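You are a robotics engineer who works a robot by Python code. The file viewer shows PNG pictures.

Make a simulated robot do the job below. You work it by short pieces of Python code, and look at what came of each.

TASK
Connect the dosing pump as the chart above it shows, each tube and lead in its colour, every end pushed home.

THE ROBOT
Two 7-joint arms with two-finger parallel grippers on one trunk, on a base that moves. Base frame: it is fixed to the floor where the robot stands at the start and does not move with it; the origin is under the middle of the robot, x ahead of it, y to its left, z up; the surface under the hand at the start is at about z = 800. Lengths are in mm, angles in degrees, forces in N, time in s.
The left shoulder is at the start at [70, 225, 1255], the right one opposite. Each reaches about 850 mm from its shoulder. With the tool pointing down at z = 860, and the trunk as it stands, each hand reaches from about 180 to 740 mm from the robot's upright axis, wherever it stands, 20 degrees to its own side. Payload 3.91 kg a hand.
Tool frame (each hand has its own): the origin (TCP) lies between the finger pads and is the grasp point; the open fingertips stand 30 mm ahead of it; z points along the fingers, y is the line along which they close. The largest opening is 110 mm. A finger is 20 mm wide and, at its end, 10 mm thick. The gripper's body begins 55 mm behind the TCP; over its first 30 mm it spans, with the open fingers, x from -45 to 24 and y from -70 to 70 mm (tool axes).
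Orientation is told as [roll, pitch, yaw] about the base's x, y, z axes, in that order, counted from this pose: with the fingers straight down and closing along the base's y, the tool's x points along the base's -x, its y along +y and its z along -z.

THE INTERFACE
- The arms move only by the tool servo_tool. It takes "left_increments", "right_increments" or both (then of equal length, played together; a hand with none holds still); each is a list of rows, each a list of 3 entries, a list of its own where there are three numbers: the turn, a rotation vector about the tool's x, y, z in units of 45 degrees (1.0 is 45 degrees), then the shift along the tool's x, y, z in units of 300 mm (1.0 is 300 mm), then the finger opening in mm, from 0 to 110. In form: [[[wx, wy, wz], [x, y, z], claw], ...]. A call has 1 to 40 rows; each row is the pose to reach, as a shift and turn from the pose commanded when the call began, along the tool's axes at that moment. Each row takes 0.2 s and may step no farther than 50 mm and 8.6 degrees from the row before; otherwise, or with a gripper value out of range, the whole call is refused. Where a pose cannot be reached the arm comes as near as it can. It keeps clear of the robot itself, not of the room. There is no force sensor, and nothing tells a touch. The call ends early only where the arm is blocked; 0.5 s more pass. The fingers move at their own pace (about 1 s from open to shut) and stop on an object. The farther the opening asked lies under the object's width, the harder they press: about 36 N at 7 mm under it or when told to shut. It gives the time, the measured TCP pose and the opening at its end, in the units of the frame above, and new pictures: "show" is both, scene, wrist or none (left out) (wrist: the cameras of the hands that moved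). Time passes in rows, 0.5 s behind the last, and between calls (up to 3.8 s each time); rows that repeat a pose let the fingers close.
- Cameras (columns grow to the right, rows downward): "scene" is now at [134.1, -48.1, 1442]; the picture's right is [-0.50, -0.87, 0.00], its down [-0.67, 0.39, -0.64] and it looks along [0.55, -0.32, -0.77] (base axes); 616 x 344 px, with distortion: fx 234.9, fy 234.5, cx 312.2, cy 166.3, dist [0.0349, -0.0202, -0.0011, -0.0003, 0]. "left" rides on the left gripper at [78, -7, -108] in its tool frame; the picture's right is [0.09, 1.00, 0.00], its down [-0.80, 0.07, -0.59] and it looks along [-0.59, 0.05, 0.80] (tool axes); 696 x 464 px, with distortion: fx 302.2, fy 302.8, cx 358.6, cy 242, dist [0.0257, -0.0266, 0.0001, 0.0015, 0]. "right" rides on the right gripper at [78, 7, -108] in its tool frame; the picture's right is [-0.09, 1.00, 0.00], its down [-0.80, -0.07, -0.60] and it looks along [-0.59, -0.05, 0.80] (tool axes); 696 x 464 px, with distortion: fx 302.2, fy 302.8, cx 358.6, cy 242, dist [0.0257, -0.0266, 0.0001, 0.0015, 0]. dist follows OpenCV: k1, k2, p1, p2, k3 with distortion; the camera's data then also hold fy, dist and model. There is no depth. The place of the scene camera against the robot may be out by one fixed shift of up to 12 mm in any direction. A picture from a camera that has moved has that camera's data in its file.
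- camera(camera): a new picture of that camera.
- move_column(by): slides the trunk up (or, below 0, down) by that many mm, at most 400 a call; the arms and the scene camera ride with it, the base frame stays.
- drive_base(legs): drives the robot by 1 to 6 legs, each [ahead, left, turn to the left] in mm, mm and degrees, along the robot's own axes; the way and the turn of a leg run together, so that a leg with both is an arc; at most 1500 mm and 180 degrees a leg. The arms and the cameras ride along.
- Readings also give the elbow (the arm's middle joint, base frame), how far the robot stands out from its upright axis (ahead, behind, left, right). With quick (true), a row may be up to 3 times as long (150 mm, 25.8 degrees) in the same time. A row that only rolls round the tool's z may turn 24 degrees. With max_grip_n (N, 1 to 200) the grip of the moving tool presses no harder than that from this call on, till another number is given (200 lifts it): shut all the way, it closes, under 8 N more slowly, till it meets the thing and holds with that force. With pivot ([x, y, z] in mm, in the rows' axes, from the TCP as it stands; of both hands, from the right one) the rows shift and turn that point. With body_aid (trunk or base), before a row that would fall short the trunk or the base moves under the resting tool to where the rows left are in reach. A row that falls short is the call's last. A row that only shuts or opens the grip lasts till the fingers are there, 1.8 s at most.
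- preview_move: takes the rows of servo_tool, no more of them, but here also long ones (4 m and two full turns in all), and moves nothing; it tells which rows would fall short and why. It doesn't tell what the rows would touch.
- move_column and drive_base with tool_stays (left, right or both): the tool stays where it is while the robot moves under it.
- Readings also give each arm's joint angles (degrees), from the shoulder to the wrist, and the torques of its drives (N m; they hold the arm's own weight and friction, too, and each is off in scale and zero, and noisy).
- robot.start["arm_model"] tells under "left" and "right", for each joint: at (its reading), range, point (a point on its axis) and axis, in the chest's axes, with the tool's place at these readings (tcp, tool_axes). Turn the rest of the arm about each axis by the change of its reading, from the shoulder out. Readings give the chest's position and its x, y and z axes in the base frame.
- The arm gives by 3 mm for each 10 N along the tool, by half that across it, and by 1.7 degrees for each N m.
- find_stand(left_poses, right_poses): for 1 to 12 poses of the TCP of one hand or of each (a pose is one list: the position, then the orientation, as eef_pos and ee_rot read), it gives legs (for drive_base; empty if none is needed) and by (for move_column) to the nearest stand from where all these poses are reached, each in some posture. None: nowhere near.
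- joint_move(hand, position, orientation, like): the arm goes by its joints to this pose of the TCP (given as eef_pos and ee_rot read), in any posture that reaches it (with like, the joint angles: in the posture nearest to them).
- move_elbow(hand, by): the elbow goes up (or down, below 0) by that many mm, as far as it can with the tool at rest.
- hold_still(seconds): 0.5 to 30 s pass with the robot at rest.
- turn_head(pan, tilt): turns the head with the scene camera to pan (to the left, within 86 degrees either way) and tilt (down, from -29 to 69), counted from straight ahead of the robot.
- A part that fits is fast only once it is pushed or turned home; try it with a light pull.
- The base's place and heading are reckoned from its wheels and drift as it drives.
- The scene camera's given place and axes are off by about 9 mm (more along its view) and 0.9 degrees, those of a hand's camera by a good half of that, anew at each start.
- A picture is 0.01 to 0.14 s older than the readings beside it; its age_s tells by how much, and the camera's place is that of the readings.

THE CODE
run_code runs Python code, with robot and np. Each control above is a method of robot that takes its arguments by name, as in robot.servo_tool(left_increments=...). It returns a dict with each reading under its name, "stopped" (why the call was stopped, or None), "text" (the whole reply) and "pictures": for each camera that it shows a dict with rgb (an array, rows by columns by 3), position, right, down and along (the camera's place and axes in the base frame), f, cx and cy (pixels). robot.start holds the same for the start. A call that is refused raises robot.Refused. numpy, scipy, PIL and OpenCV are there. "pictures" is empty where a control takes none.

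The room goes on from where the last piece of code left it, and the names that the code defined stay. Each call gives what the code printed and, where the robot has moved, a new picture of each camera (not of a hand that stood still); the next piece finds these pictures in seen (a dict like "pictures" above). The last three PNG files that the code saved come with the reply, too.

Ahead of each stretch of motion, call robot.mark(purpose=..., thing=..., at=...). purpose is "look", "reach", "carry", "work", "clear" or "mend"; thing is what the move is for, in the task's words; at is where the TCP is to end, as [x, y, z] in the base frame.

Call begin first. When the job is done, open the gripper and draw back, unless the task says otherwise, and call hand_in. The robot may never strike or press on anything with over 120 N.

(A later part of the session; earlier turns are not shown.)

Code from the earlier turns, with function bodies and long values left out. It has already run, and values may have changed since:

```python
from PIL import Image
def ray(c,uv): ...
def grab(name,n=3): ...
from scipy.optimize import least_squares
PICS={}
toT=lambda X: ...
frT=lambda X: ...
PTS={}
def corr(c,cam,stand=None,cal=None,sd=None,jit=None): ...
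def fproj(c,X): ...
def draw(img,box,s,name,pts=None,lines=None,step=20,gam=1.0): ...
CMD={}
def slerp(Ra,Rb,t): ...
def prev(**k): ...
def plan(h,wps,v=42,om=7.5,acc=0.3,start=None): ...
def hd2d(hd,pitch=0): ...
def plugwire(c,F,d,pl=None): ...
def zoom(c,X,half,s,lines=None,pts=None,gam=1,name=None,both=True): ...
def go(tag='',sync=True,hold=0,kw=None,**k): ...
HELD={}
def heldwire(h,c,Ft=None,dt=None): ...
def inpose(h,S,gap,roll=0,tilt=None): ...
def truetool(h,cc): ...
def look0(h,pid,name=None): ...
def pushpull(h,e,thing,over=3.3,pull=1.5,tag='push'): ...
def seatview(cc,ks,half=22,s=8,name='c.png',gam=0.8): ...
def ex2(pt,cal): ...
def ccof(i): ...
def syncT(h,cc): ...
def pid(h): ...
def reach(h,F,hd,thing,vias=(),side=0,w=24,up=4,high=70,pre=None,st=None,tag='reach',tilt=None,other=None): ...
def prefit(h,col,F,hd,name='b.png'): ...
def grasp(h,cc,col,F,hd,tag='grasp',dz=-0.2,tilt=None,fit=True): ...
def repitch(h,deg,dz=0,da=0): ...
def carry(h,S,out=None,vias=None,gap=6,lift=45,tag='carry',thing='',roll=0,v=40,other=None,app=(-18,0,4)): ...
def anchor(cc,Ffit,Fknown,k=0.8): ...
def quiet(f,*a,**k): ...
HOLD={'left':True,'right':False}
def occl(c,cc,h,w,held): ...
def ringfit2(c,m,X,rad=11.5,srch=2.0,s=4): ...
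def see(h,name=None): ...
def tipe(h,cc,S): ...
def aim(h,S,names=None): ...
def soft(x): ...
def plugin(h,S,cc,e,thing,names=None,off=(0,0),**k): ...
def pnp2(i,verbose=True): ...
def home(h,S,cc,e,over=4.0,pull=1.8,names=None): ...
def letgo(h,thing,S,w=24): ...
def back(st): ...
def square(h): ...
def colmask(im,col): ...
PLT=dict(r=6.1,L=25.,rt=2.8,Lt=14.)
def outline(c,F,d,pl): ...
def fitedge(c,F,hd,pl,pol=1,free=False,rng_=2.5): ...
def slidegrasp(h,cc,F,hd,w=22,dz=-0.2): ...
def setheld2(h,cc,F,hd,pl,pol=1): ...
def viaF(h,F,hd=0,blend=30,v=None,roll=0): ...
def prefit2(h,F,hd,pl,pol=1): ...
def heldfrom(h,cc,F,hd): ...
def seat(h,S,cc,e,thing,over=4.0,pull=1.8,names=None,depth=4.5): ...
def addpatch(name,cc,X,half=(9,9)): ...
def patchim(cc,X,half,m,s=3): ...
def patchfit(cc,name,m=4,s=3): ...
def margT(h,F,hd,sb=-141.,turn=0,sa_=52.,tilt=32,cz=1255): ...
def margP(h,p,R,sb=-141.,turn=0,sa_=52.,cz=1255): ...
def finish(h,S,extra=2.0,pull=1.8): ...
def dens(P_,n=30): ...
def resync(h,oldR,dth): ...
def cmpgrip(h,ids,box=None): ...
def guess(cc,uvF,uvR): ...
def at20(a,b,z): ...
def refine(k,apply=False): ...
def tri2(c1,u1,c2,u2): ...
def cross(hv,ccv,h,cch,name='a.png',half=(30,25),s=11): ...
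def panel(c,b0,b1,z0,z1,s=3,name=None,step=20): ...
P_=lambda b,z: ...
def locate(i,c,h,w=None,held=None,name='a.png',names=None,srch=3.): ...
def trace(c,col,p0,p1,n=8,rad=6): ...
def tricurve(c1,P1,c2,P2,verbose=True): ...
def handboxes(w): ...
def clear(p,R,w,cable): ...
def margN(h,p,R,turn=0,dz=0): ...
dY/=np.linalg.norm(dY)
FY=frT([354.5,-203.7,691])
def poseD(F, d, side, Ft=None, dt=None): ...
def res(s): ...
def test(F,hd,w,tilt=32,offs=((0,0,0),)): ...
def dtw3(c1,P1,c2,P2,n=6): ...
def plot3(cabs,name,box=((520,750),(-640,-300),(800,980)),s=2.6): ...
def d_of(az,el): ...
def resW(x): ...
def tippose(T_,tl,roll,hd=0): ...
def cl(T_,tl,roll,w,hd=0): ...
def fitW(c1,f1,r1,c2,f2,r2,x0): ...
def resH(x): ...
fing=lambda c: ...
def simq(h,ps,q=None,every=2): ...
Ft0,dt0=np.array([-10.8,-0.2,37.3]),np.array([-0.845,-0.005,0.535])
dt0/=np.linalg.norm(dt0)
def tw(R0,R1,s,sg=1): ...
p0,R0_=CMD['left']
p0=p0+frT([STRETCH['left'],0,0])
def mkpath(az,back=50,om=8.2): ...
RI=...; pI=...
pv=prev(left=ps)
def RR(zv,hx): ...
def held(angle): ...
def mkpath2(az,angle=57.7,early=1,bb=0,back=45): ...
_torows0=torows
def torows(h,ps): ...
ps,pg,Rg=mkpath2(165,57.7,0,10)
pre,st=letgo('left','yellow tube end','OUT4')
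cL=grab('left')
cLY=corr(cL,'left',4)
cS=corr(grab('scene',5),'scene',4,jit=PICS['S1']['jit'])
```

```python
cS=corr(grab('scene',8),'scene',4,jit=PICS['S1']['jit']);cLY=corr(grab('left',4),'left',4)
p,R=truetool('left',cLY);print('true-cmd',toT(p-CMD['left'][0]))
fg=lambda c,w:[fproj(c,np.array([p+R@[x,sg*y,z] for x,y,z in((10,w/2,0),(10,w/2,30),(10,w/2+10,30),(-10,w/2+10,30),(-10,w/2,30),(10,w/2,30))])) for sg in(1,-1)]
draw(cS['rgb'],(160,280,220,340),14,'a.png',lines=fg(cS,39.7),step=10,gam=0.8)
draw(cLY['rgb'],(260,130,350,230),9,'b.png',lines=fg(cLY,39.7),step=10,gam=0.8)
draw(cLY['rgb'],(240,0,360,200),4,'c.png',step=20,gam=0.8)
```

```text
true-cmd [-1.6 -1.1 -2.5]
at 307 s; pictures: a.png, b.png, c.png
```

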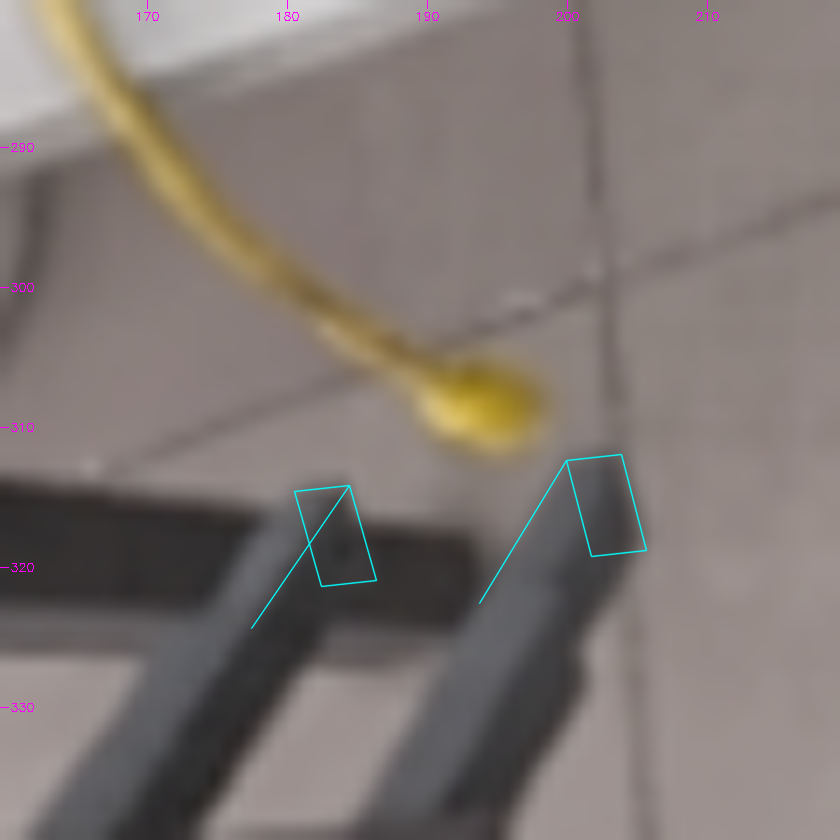

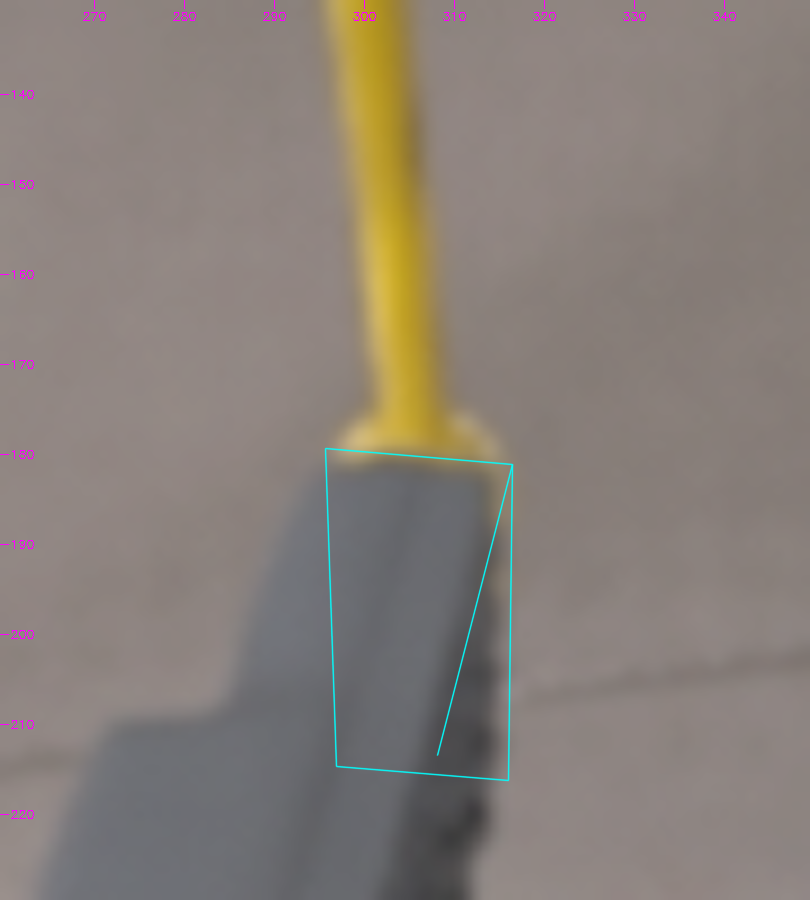

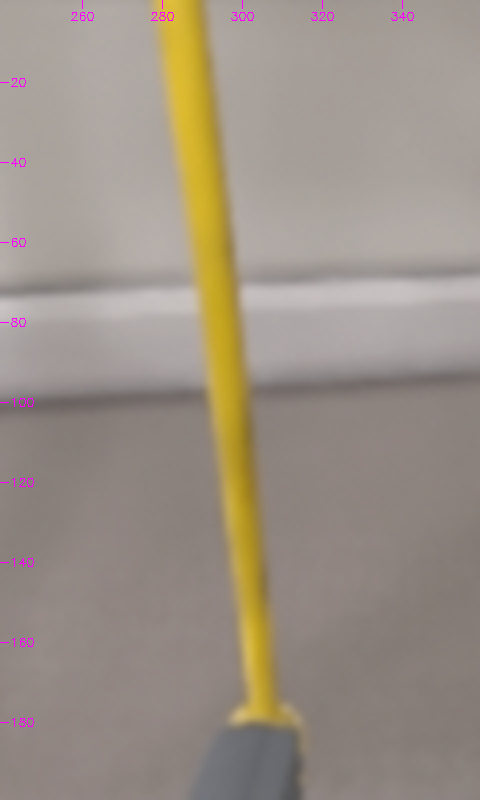

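```python
off=np.array([0.6,-0.6])
X,m=tri2(cLY,[306.3,183],cS,np.array([192.8,308.3])+off);print(toT(X),m,np.linalg.norm(X-cLY['position']),'tool',((X-p)@R).round(1))
SC=[np.array(q)+off for q in[(160,270),(163.5,280),(168.5,288.3),(172,293.5),(177,298),(182,301.5),(187,305),(192.8,308.3)]]
ytube=tricurve(cLY,[(305.5,176),(303.7,160),(301,135),(297,100),(292,55),(284,2)],cS,SC)
for s in(25,):
    for uv in([196.2,309.3],[196,309]):
        o,v=ray(cS,np.array(uv)+off);b=(X-o)@v;dd=np.linalg.norm(o+v*b-X);t=b+np.sqrt(s*s-dd*dd);print(toT(o+v*t),toT((o+v*t-X)/s*100),fproj(cLY,o+v*t))
```

```text
[ 357.  -173.9  678.5] 0.6157733870177874 213.1179793837197 tool [-18.4 -32.3  83.8]
(305.5, 176) -> [ 359. -173.  688.] miss 0.1 [192. 307.]
(303.7, 160) -> [ 362. -173.  707.] miss 0.3 [188. 305.]
(301, 135) -> [ 366. -172.  728.] miss 0.1 [185. 302.]
(297, 100) -> [ 372. -171.  750.] miss 0.1 [180. 299.]
(292, 55) -> [ 377. -170.  771.] miss 0.1 [176. 296.]
(284, 2) -> [ 383. -169.  787.] miss 0.2 [172. 293.]
[ 356.4 -173.5  653.6] [  -2.6    1.7 -100. ] [[305.5 195.5]]
[ 357.3 -173.   653.6] [  1.1   3.6 -99.9] [[304.7 194.4]]
at 307 s; pictures: none, as the robot has not moved
```

```python
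syncT('left',cLY)
dY=frT([-0.07,0.0,-1]);dY/=np.linalg.norm(dY);FY=X+dY*25
pg,Rg=poseD(FY,dY,hd2d(163),Ft0,dt0);print(toT(pg),toT(Rg[:,2]*100),margN('left',pg,Rg))
ppre=pg-Rg[:,2]*26
ps=plan('left',[(ppre,Rg,40,0,20)]);print(prev(left=ps+[(pg,Rg,40)])['text'])
robot.mark(purpose="reach",thing="yellow TRACE tube, free end",at=pg.tolist())
r=go('nearY1',sync=False,left=ps)
cLY2=corr(grab('left',4),'left',4);p,R=truetool('left',cLY2)
zoom(cLY2,FY-dY*12,(45,45),8,plugwire(cLY2,FY,dY,PLT),name='b.png',gam=0.8)
cS2=corr(grab('scene',8),'scene',4,jit=PICS['S1']['jit']);zoom(cS2,FY-dY*20,(30,30),12,plugwire(cS2,FY,dY,PLT)+fg(cS2,39.7),name='a.png',gam=0.8)
```

```text
[ 332.8 -166.4  684.3] [ 76.8 -25.  -59. ] (35, [-31, 55, -53, 94, 43, 1, -133])
every row is in reach
nearY1 rows 5
stopped None t 308.6 chest z 1254.8
left tcpT [ 313.1 -164.5  697.5] act-cmd [0.31, -4.56, -2.19] rot [-0.45, -0.14, 0.04] read-cam [ 1.  -1.5 -0.7] w 39.7 q [0, 61, -101, 94, 65, -9, -121]
  | left joints allow a turn about the tool's z of: [50.0, -300.0]
at 309 s; pictures: scene, left, b.png, a.png
```

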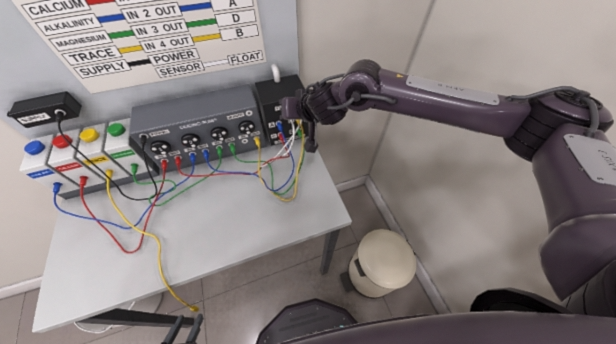

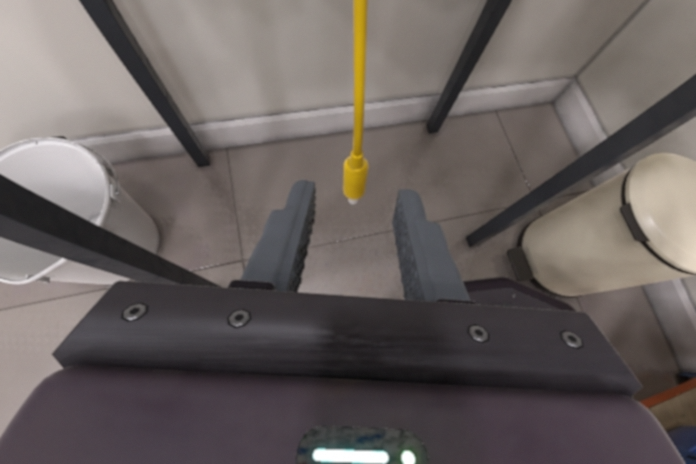

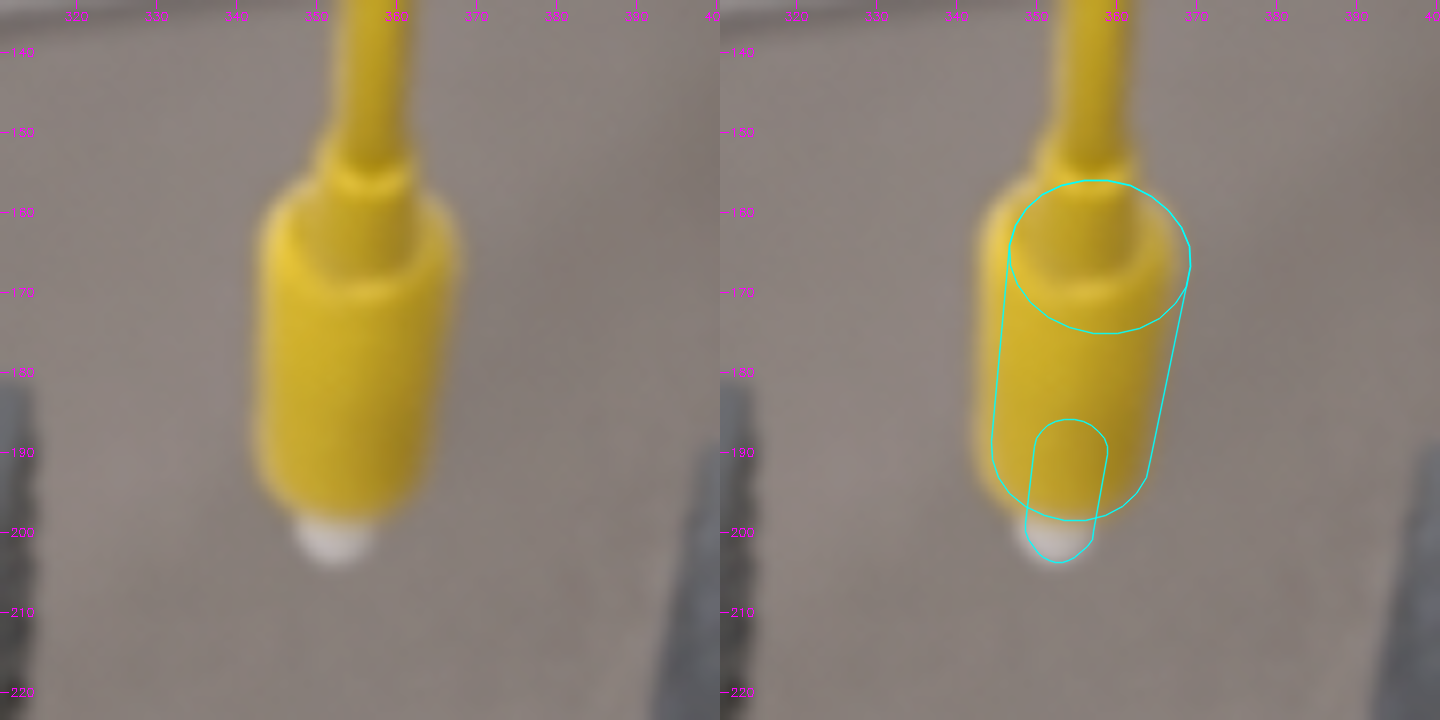

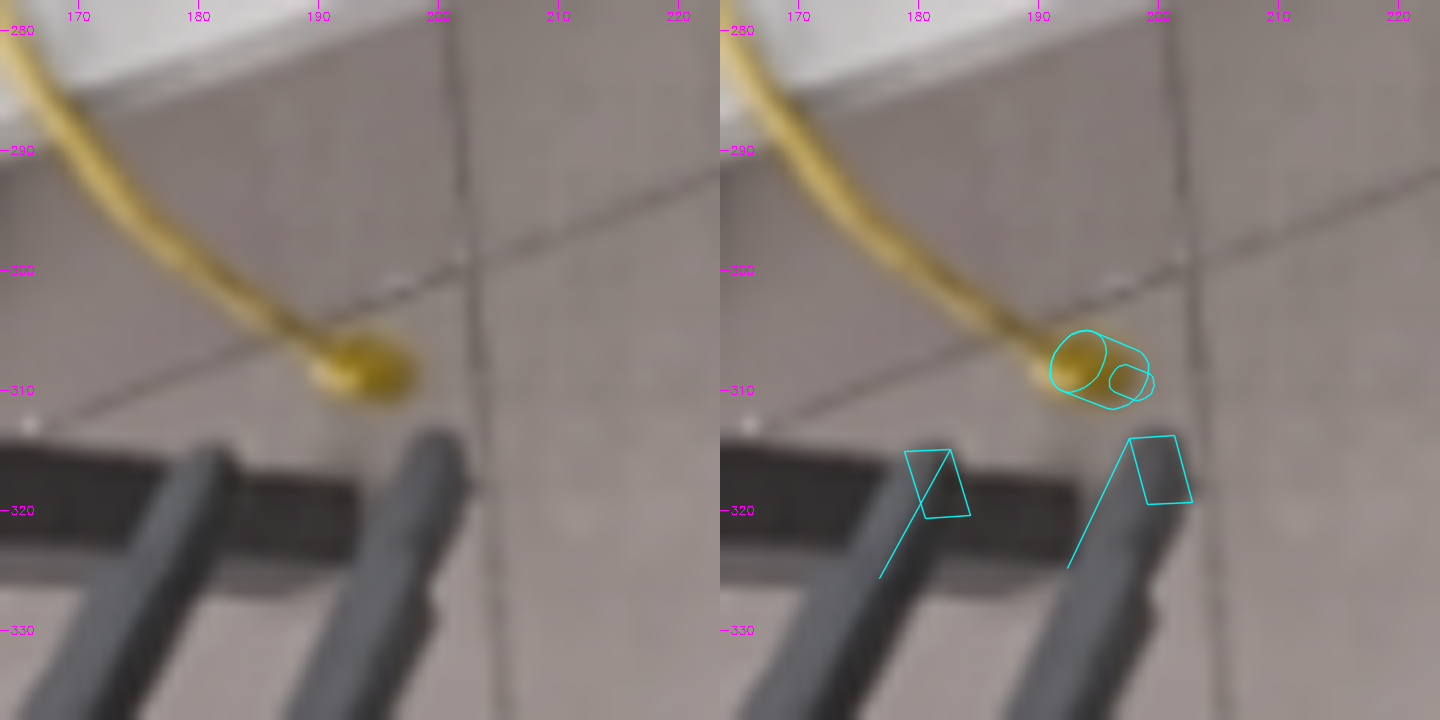

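```python
X2,m=tri2(cLY,[306.0,183.3],cLY2,[355.5,164.3]);print(toT(X2),m,((X2-p)@R).round(1))
X3,m=tri2(cS2,[192.7,308.2],cLY2,[355.5,164.3]);print(toT(X3),m,((X3-p)@R).round(1))
print('old',((X-p)@R).round(1),np.linalg.norm(X-cLY2['position']),np.linalg.norm(X2-cLY2['position']),np.linalg.norm(X3-cLY2['position']))
# apparent width vs. an earlier picture of a held yellow plug
def width(c,y,x0,x1):
    im=c['rgb'].astype('f4');m=(im[...,0]+im[...,1])/2-im[...,2];row=m[y-1:y+2,x0:x1].mean(0);lo=np.median(np.r_[row[:3],row[-3:]]);hi=np.percentile(row,80)
    return np.clip((row-lo)/(hi-lo),0,1).sum()
print([round(float(width(cLY2,y,335,376)),2) for y in(168,175,182,188)])
for Xr in (X,X2,X3):
    o,v=ray(cLY2,[355.5,164.3]);Xr=o+v*((Xr-o)@v)
    def rs(y):
        d=dY+R[:,1]*y[0]+np.cross(R[:,1],dY)*y[1];d/=np.linalg.norm(d);H=plugwire(cLY2,Xr+25*d,d,PLT)
        return np.r_[fproj(cLY2,Xr+38*d)[0,0]-352.0,H[0][:,1].max()-198.4,H[2][:,1].max()-204.2]
    o_=least_squares(rs,[0,0],diff_step=None,jac='3-point',x_scale=.01,method='trf') if False else None
    best=min(((np.sum(rs([a,b])**2),a,b) for a in np.arange(-.06,.061,.01) for b in np.arange(-.12,.121,.005)))
    d=dY+R[:,1]*best[1]+np.cross(R[:,1],dY)*best[2];d/=np.linalg.norm(d);H=plugwire(cLY2,Xr+25*d,d,PLT)[0]
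    print(np.round(best,3),toT(d*100),(d@R).round(3),'model width',H[:,0].max()-H[:,0].min())
```

```text
[ 357.5 -173.1  678.8] 1.1786043620756694 [12.3 -0.7 48.9]
[ 356.3 -172.5  680.4] 1.2140019530986041 [12.9 -0.8 46.9]
old [12.   0.2 48.9] 167.1361825866811 166.99085664231282 164.89622385652837
[23.73, 21.35, 20.43, 19.95]
[ 0.  0. -0.] [ -9.9  -1.2 -99.5] [-0.9  0.   0.5] model width 23.77716
[ 0.  0. -0.] [ -9.9  -1.2 -99.5] [-0.9  0.   0.5] model width 23.795776
[ 0.  0. -0.] [ -9.   -1.5 -99.6] [-0.9  0.   0.5] model width 24.08908
at 309 s; pictures: none, as the robot has not moved
```

```python
syncT('left',cLY2)
Xr=X2*.75+X3*.25;dY=frT([-0.095,-0.012,-0.995]);dY/=np.linalg.norm(dY);FY=Xr+25*dY
pg,Rg=poseD(FY,dY,hd2d(163),Ft0,dt0)
robot.mark(purpose="reach",thing="yellow TRACE tube, free end",at=pg.tolist())
ps=plan('left',[(pg,Rg,26,0,12)]);ps+=[(pg,Rg,24),(pg,Rg,2)]
r=go('graspY1',sync=False,hold=1,left=ps)
HELD['left']=(Ft0.copy(),dt0.copy());HOLD['left']=True
cLY3=corr(grab('left',4),'left',4);p,R=truetool('left',cLY3)
zoom(cLY3,p+R@Ft0,(35,35),10,heldwire('left',grab('left')),name='b.png',gam=0.7)
print(((FY-p)@R).round(1),(dY@R).round(3))
```

```text
graspY1 rows 6
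stopped None t 310.9 chest z 1254.8
left tcpT [ 334.8 -170.   687.6] act-cmd [1.71, -4.63, 2.08] rot [-0.45, 0.07, 0.05] read-cam [-0.7 -1.  -1.6] w 11.3 q [2, 61, -99, 93, 60, -10, -119]
  | left joints allow a turn about the tool's z of: [60.0, -360.0]
[-13.2   0.1  37.7] [-0.8 -0.   0.5]
at 311 s; pictures: scene, left, b.png
```

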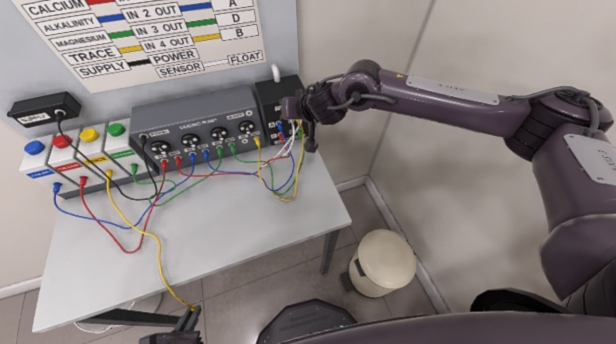

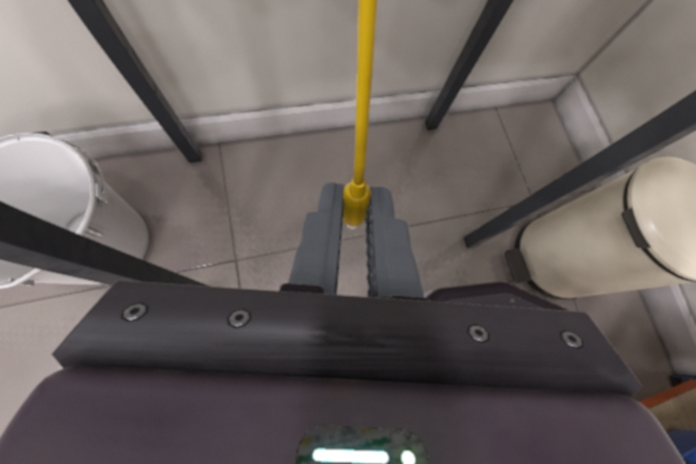

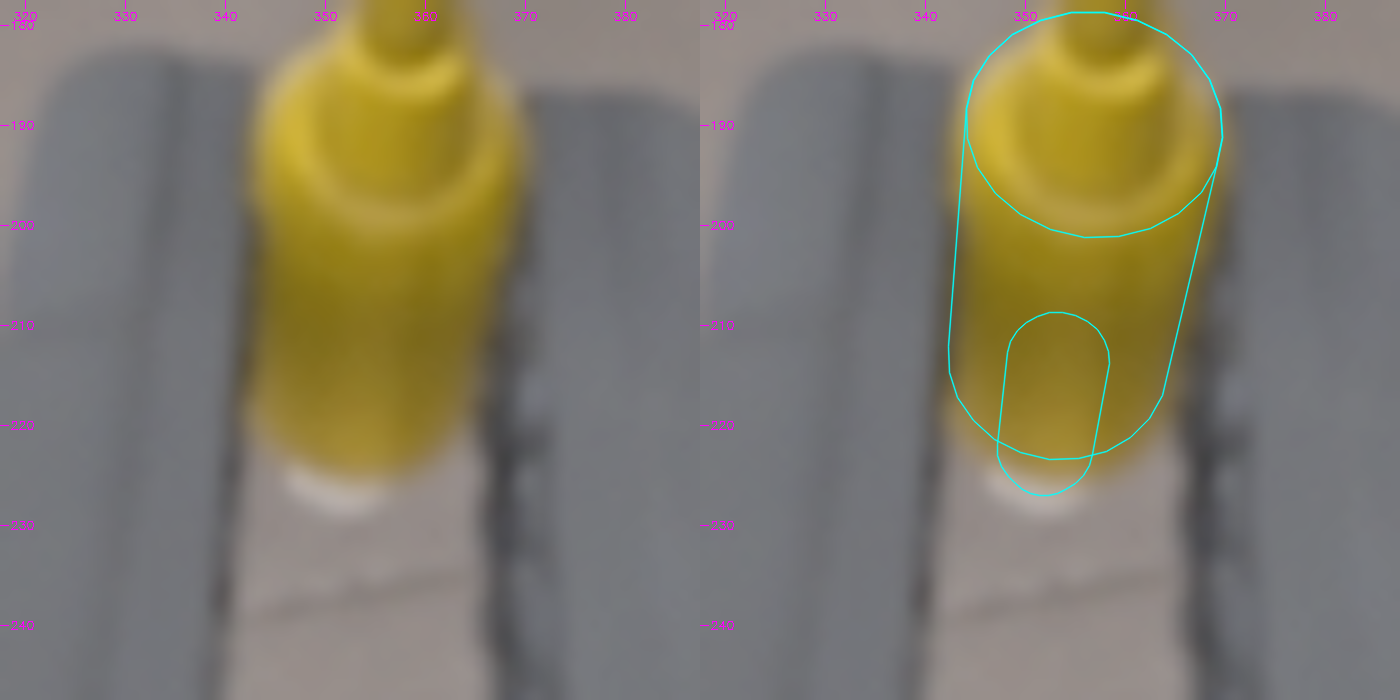

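```python
HELD['left']=(np.array([-13.0,-0.2,38.0]),dt0.copy())
syncT('left',cLY3);p0,R0_=CMD['left']
pV,RV,_,_=viaF('left',[704,-422,900],0,0,None,-18)
hg=-17;H=lambda s:180+(hg-180)*s
wps=[(p0+frT([-8,-3,75]),slerp(R0_,RR([.3,-.25,-.92],H(.9)),.4),2,30),(frT([345,-182,845]),RR([.35,-.25,-.9],H(.86)),2,30),(frT([440,-210,885]),RR([.3,-.25,-.92],H(.62)),2,30),(frT([555,-285,935]),RR([.3,-.25,-.92],H(.32)),2,30),(frT([645,-380,955]),RR([.45,-.28,-.85],H(.06)),2,30),(pV,RV,2,0,20)]
psY=plan('left',wps,om=8.2);print(len(psY));simq('left',psY,every=3)
print([toT(p+R@(HELD['left'][0]+14*dt0)).round().tolist() for p,R,w in psY[::2]])
print(prev(left=psY)['text'])
cR=see('right');print(fproj(cR,np.array([frT([704,-422,900]),frT([718,-422,900]),frT([679,-422,900])])),toT(cR['position']))
```

```text
31
0 [333.0, -165.0, 696.0] cam [302.0, -148.0, 824.0] wrist [193.0, -117.0, 815.0] q [2, 64, -99, 96, 58, -12, -119] err 0.0 m 26 el [187.0, 47.0, 1103.0]
3 [330.0, -170.0, 774.0] cam [332.0, -144.0, 905.0] wrist [223.0, -126.0, 925.0] q [8, 84, -96, 123, 38, -23, -107] err 0.0 m 20 el [193.0, 83.0, 1201.0]
6 [350.0, -183.0, 841.0] cam [381.0, -133.0, 960.0] wrist [280.0, -136.0, 1011.0] q [19, 98, -83, 137, -2, -28, -64] err 0.0 m 6 el [183.0, 88.0, 1276.0]
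9 [398.0, -198.0, 867.0] cam [423.0, -122.0, 974.0] wrist [337.0, -151.0, 1041.0] q [28, 94, -72, 136, -27, -26, -24] err 0.0 m 7 el [193.0, 88.0, 1259.0]
12 [449.0, -217.0, 889.0] cam [454.0, -122.0, 982.0] wrist [391.0, -169.0, 1064.0] q [36, 85, -64, 131, -46, -23, 10] err 0.0 m 12 el [221.0, 81.0, 1223.0]
15 [496.0, -247.0, 909.0] cam [473.0, -144.0, 991.0] wrist [439.0, -199.0, 1084.0] q [42, 73, -60, 125, -59, -23, 40] err 0.0 m 19 el [262.0, 61.0, 1184.0]
18 [543.0, -278.0, 930.0] cam [489.0, -180.0, 1003.0] wrist [486.0, -230.0, 1104.0] q [49, 62, -58, 116, -69, -24, 66] err 0.0 m 14 el [307.0, 30.0, 1159.0]
21 [584.0, -315.0, 941.0] cam [500.0, -233.0, 1004.0] wrist [519.0, -263.0, 1112.0] q [53, 53, -58, 109, -70, -26, 89] err 0.0 m 13 el [340.0, -0.0, 1145.0]
24 [622.0, -356.0, 950.0] cam [515.0, -300.0, 1005.0] wrist [544.0, -301.0, 1114.0] q [55, 45, -58, 102, -68, -31, 110] err 0.0 m 15 el [366.0, -35.0, 1132.0]
27 [654.0, -391.0, 944.0] cam [535.0, -362.0, 995.0] wrist [563.0, -339.0, 1102.0] q [54, 37, -58, 95, -63, -38, 123] err 0.0 m 21 el [381.0, -68.0, 1117.0]
30 [673.0, -414.0, 924.0] cam [549.0, -399.0, 971.0] wrist [571.0, -364.0, 1077.0] q [52, 33, -59, 90, -54, -43, 125] err 0.0 m 30 el [382.0, -88.0, 1100.0]
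[[352.0, -173.0, 648.0], [339.0, -177.0, 695.0], [335.0, -187.0, 749.0], [344.0, -201.0, 792.0], [375.0, -217.0, 815.0], [412.0, -232.0, 832.0], [450.0, -249.0, 849.0], [488.0, -271.0, 865.0], [526.0, -292.0, 881.0], [563.0, -312.0, 896.0], [598.0, -333.0, 907.0], [630.0, -356.0, 915.0], [661.0, -377.0, 923.0], [687.0, -396.0, 923.0], [706.0, -412.0, 911.0], [718.0, -422.0, 900.0]]
every row is in reach
pnp R100 shift [-0.1, -0.6, 1.38] rot [0.11, 0.02, -0.02] {'IN4': 0.14, 'SENSOR': 0.05}
pnp R100 shift [1.17, 0.03, 1.98] rot [0.1, 0.3, -0.04] {'IN4': 0.06, 'SENSOR': 0.24, 'lO3': 0.28, 'lI4': 0.13, 'lO4': 0.2, 'lA': 0.18, 'lD': 0.25, 'lS': 0.61}
R100 true-cmd [1.12, -1.69, 0.64]
[[537.6   5.3]
 [526.9  24.1]
 [560.  -34.6]] [ 534.1 -573.5 1018.6]
at 311 s; pictures: scene
```

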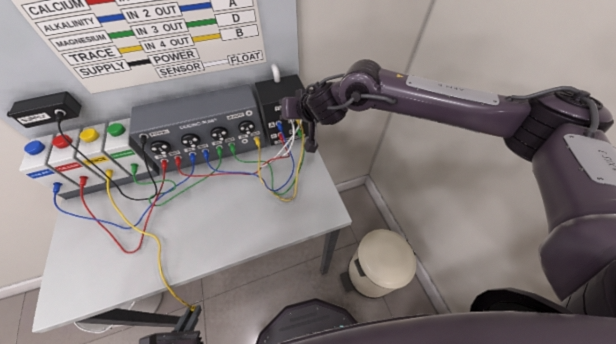

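```python
pV,RV,_,_=viaF('left',[705,-424,914],0,0,None,-18)
wps[-2]=(frT([635,-372,955]),RR([.45,-.28,-.85],H(.08)),2,30);wps[-1]=(pV,RV,2,0,20)
psY=plan('left',wps,om=8.2)
robot.mark(purpose="carry",thing="yellow TRACE tube end to IN 4",at=inpose('left',PTS['IN4'],6,-18)[0].tolist())
r=go('carryY1',sync=False,left=psY)
cL=see('left');cR=see('right')
p,R=truetool('left',cL);F_=p+R@HELD['left'][0];d_=R@HELD['left'][1]
a=zoom(cR,F_,(35,30),10,plugwire(cR,F_,d_,PLT),gam=0.7);b=zoom(cL,F_,(35,30),10,plugwire(cL,F_,d_,PLT),gam=0.7)
Image.fromarray(np.vstack([a,b])).save('a.png')
```

```text
carryY1 rows 31
stopped None t 317.7 chest z 1251.1
left tcpT [ 674.3 -420.   939.9] act-cmd [0.63, -3.97, 2.04] rot [-0.23, 0.08, 0.05] read-cam [ 0.5 -0.3 -1.1] w 11.3 q [52, 32, -56, 91, -58, -44, 127]
  | left joints allow a turn about the tool's z of: [350.0, -140.0]
pnp L119 shift [-0.43, -0.32, 0.61] rot [-0.03, -0.0, 0.0] {'IN4': 0.04, 'SENSOR': 0.14}
pnp L119 shift [0.21, -0.36, -0.19] rot [-0.16, -0.07, 0.04] {'IN4': 0.15, 'SENSOR': 0.87, 'lI2': 0.1, 'lO2': 0.14, 'lI3': 0.07, 'lO3': 0.03, 'lO1': 0.15, 'lA': 0.07, 'lC': 0.07, 'lD': 0.14, 'lB': 0.1, 'lF': 0.09}
L119 true-cmd [0.2, 0.26, 2.04]
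pnp R101 shift [-0.6, 1.17, 1.14] rot [0.03, -0.01, 0.02] {'IN4': 0.05, 'SENSOR': 0.02}
pnp R101 shift [0.63, 1.76, 1.57] rot [0.03, 0.22, 0.0] {'IN4': 0.16, 'SENSOR': 0.2, 'lI4': 0.27, 'lO4': 0.25, 'lA': 0.17, 'lD': 0.22, 'lS': 0.66}
R101 true-cmd [0.88, -2.68, 0.37]
at 318 s; pictures: scene, left, a.png
```

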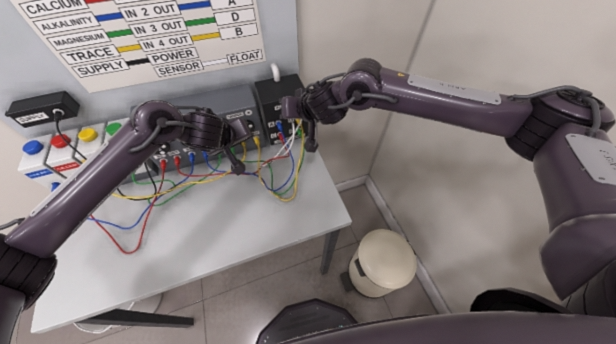

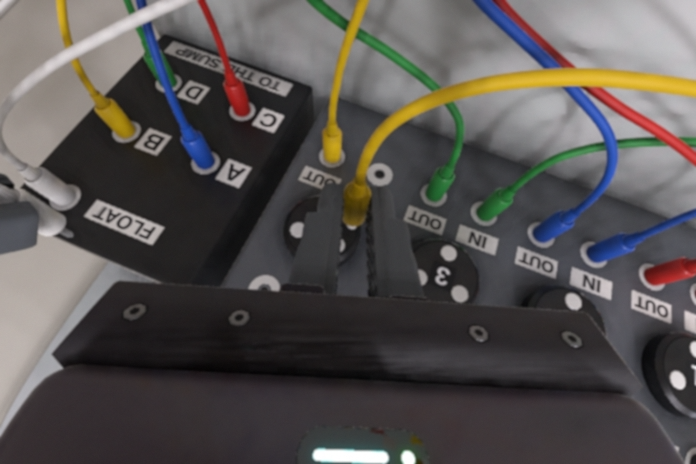

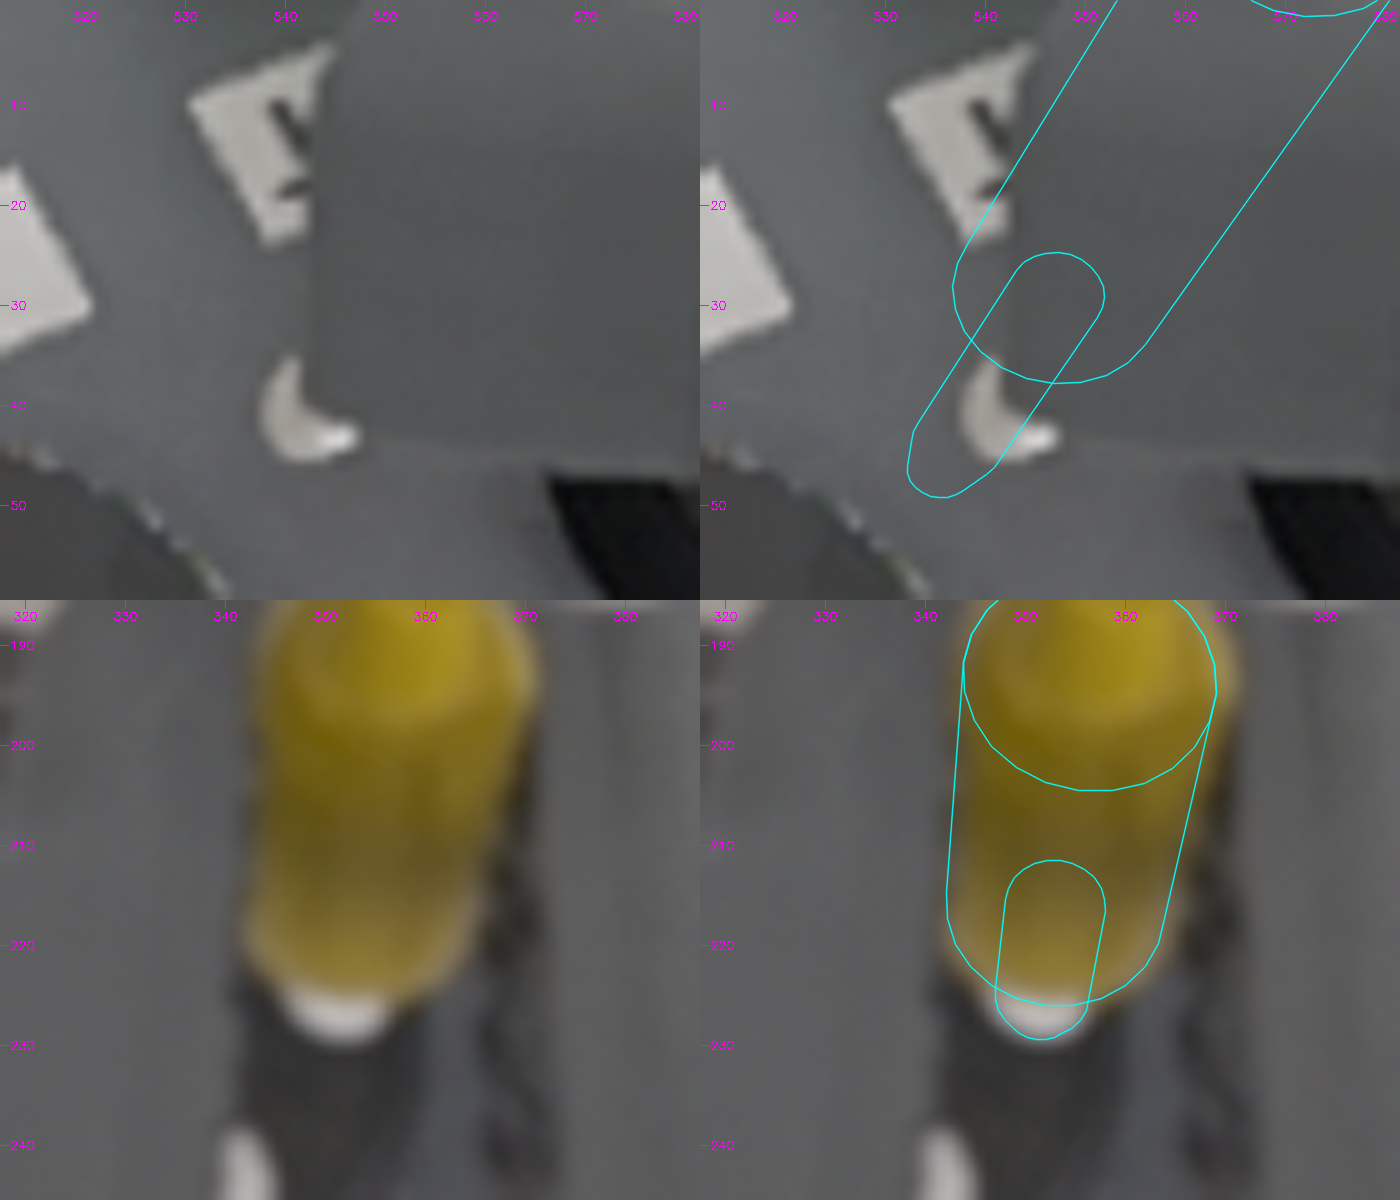

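```python
fg2=lambda c,w:[fproj(c,np.array([p+R@[x,-y,z] for x,y,z in L])) for L in([(10,w/2+10,9),(10,w/2+10,30),(-10,w/2+10,30),(-10,w/2+10,9)],[(10,w/2,9),(10,w/2,30),(-10,w/2,30),(-10,w/2,9)],[(10,w/2+18,-40),(10,w/2+18,9),(-10,w/2+18,9),(-10,w/2+18,-40)])]
a=draw(cR['rgb'],(500,0,660,90),8,None,step=10,gam=0.6);b=draw(cR['rgb'],(500,0,660,90),8,None,lines=fg2(cR,11.6)+plugwire(cR,F_,d_,PLT),step=10,gam=0.6)
Image.fromarray(np.vstack([a,b])).save('a.png')
Image.fromarray(cR['rgb']).resize((1392,928),Image.LANCZOS).save('b.png')
```

```text
at 318 s; pictures: a.png, b.png
```

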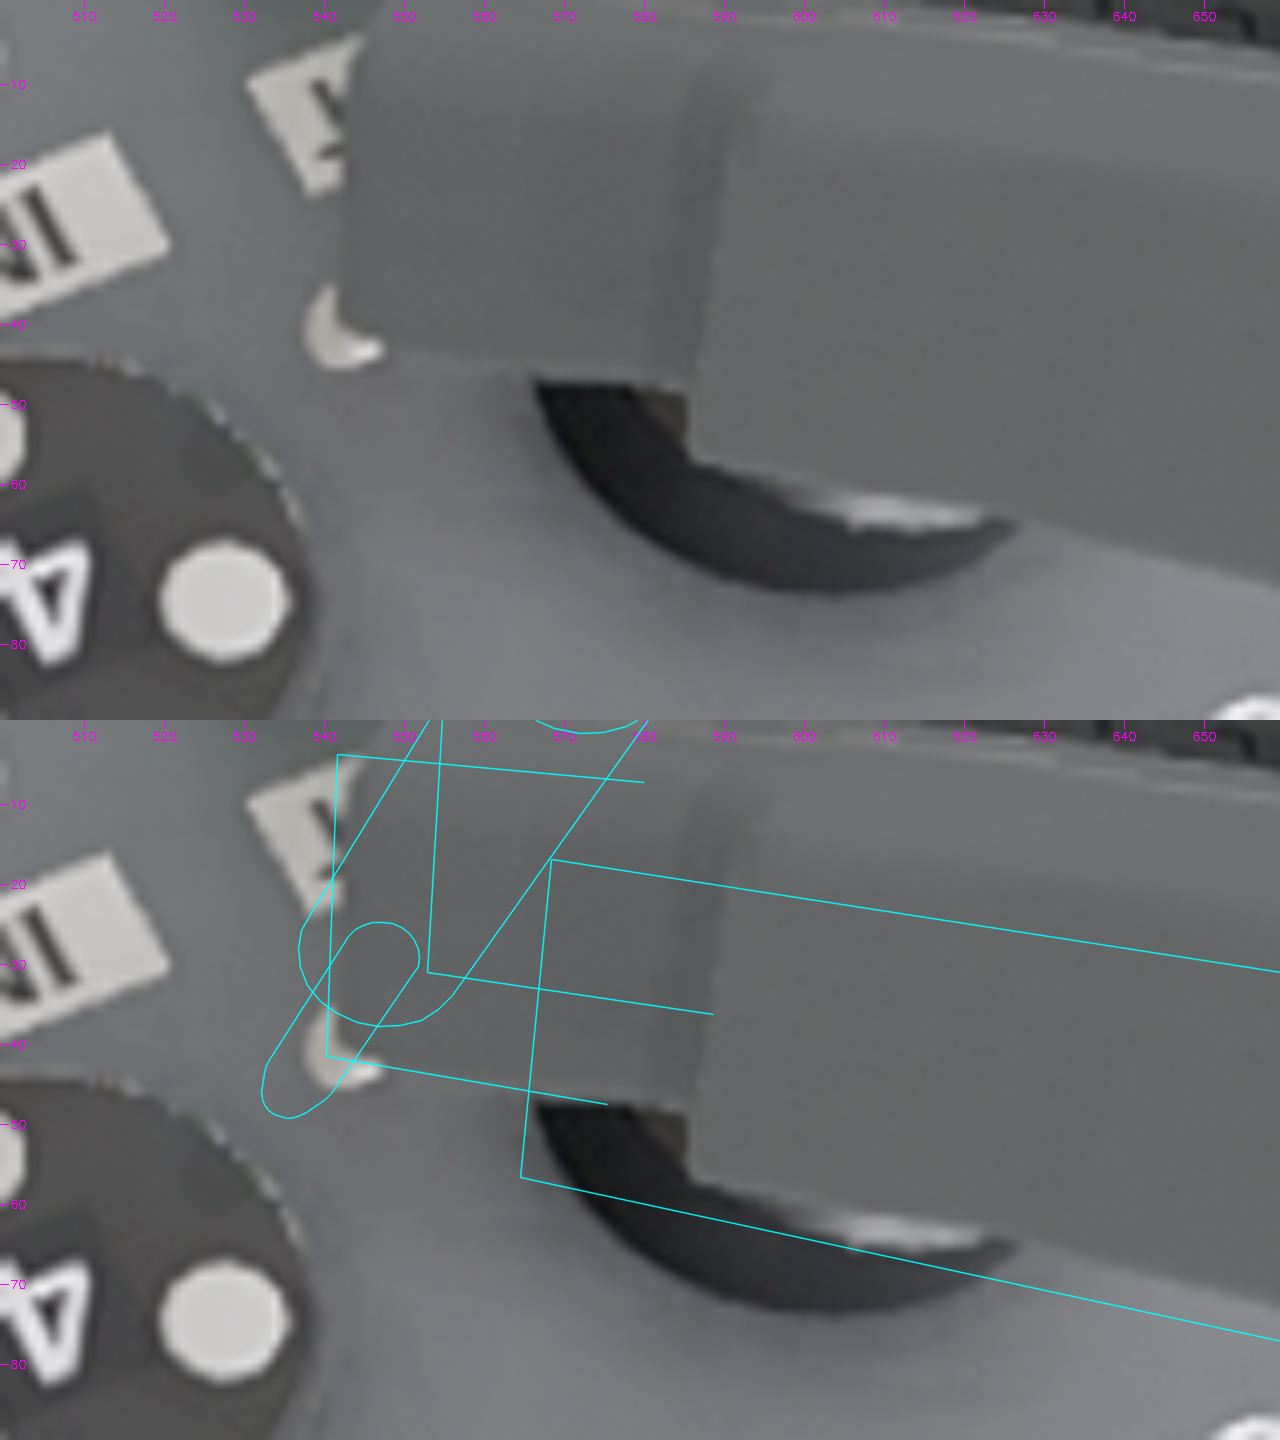

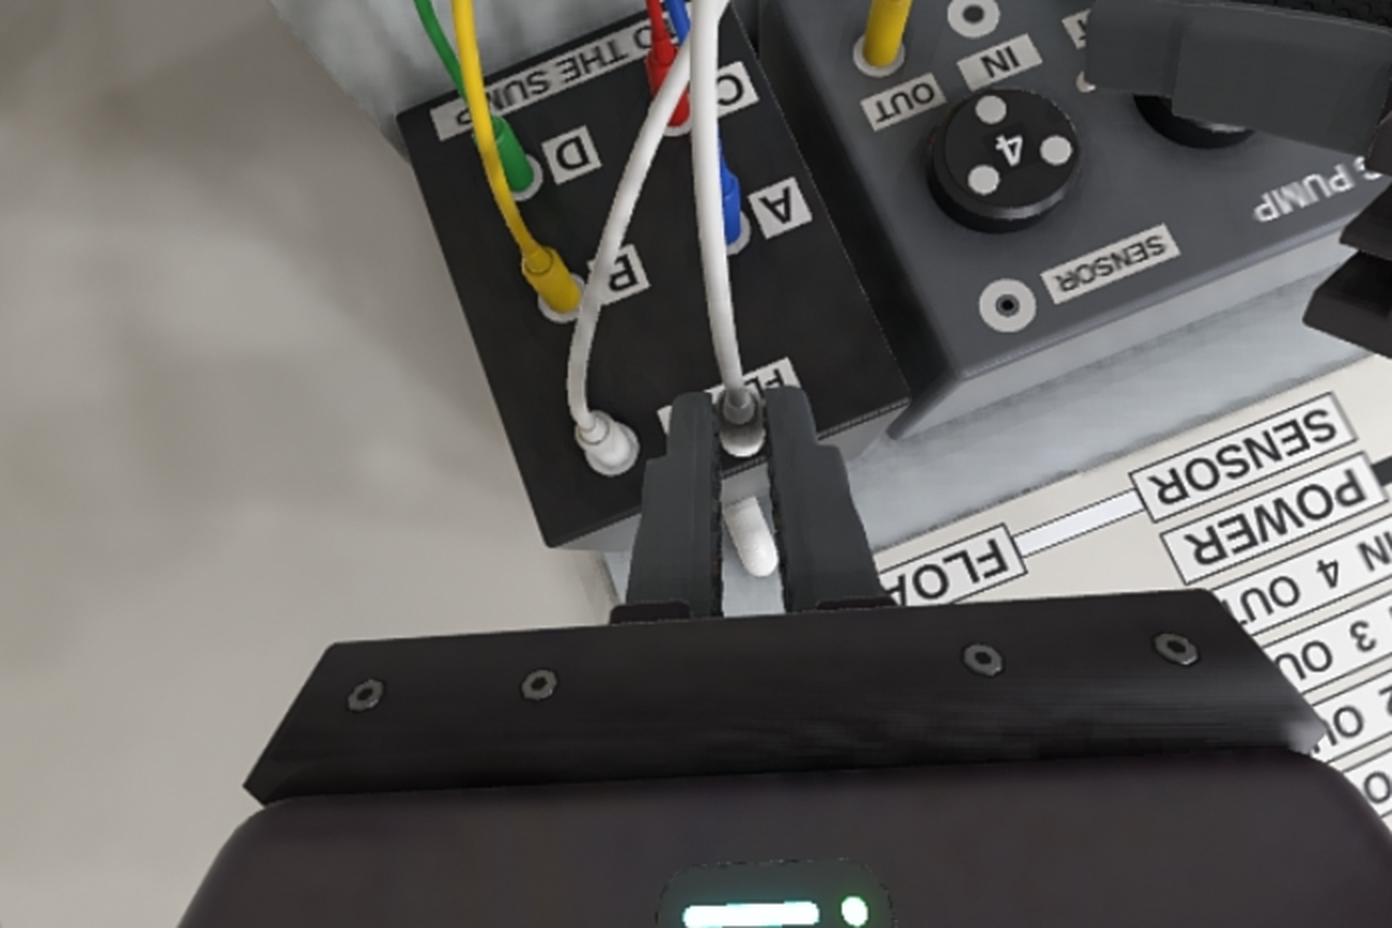

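```python
def mk(x):
    a=np.radians(x[3]);dt=np.array([-np.sin(a),-0.005,np.cos(a)]);return np.array(x[:3]),dt/np.linalg.norm(dt)
def resY(x):
    Ft,dt=mk(x);F=p+R@Ft;d=R@dt;H=plugwire(cL,F,d,PLT);G=plugwire(cR,F,d,PLT)[2]
    return np.r_[(H[2][:,1].max()-230.1)/.3,(H[0][:,1].max()-226.9)/.5,(fproj(cL,F-25*d)[0,1]-194.0)/.6,(fproj(cL,F+13*d)[0,0]-351.3)/.3,(G[:,0].min()-536.8)/1,(G[:,1].max()-45.8)/1,(x[3]-57.7)/2]
o=least_squares(resY,[-11,-.2,35,57.7],jac=lambda y:np.stack([(resY(y+e_)-resY(y-e_))/0.4 for e_ in np.eye(4)*0.2],1));print(o.x.round(2).tolist(),o.fun.round(1))
HELD['left']=mk(o.x);F_=p+R@HELD['left'][0];d_=R@HELD['left'][1]
a=zoom(cR,F_,(35,30),10,plugwire(cR,F_,d_,PLT),gam=0.7);b=zoom(cL,F_,(35,35),10,plugwire(cL,F_,d_,PLT),gam=0.7)
Image.fromarray(np.vstack([a,b])).save('a.png')
cS=corr(grab('scene',5),'scene',4,jit=PICS['S1']['jit']);draw(cS['rgb'],(10,90,330,270),5,'b.png',gam=0.9)
```

```text
[-10.83, -0.46, 33.91, 56.81] [-0.3  0.1 -0.2  0.1  0.6  1.2 -0.4]
at 318 s; pictures: a.png, b.png
```

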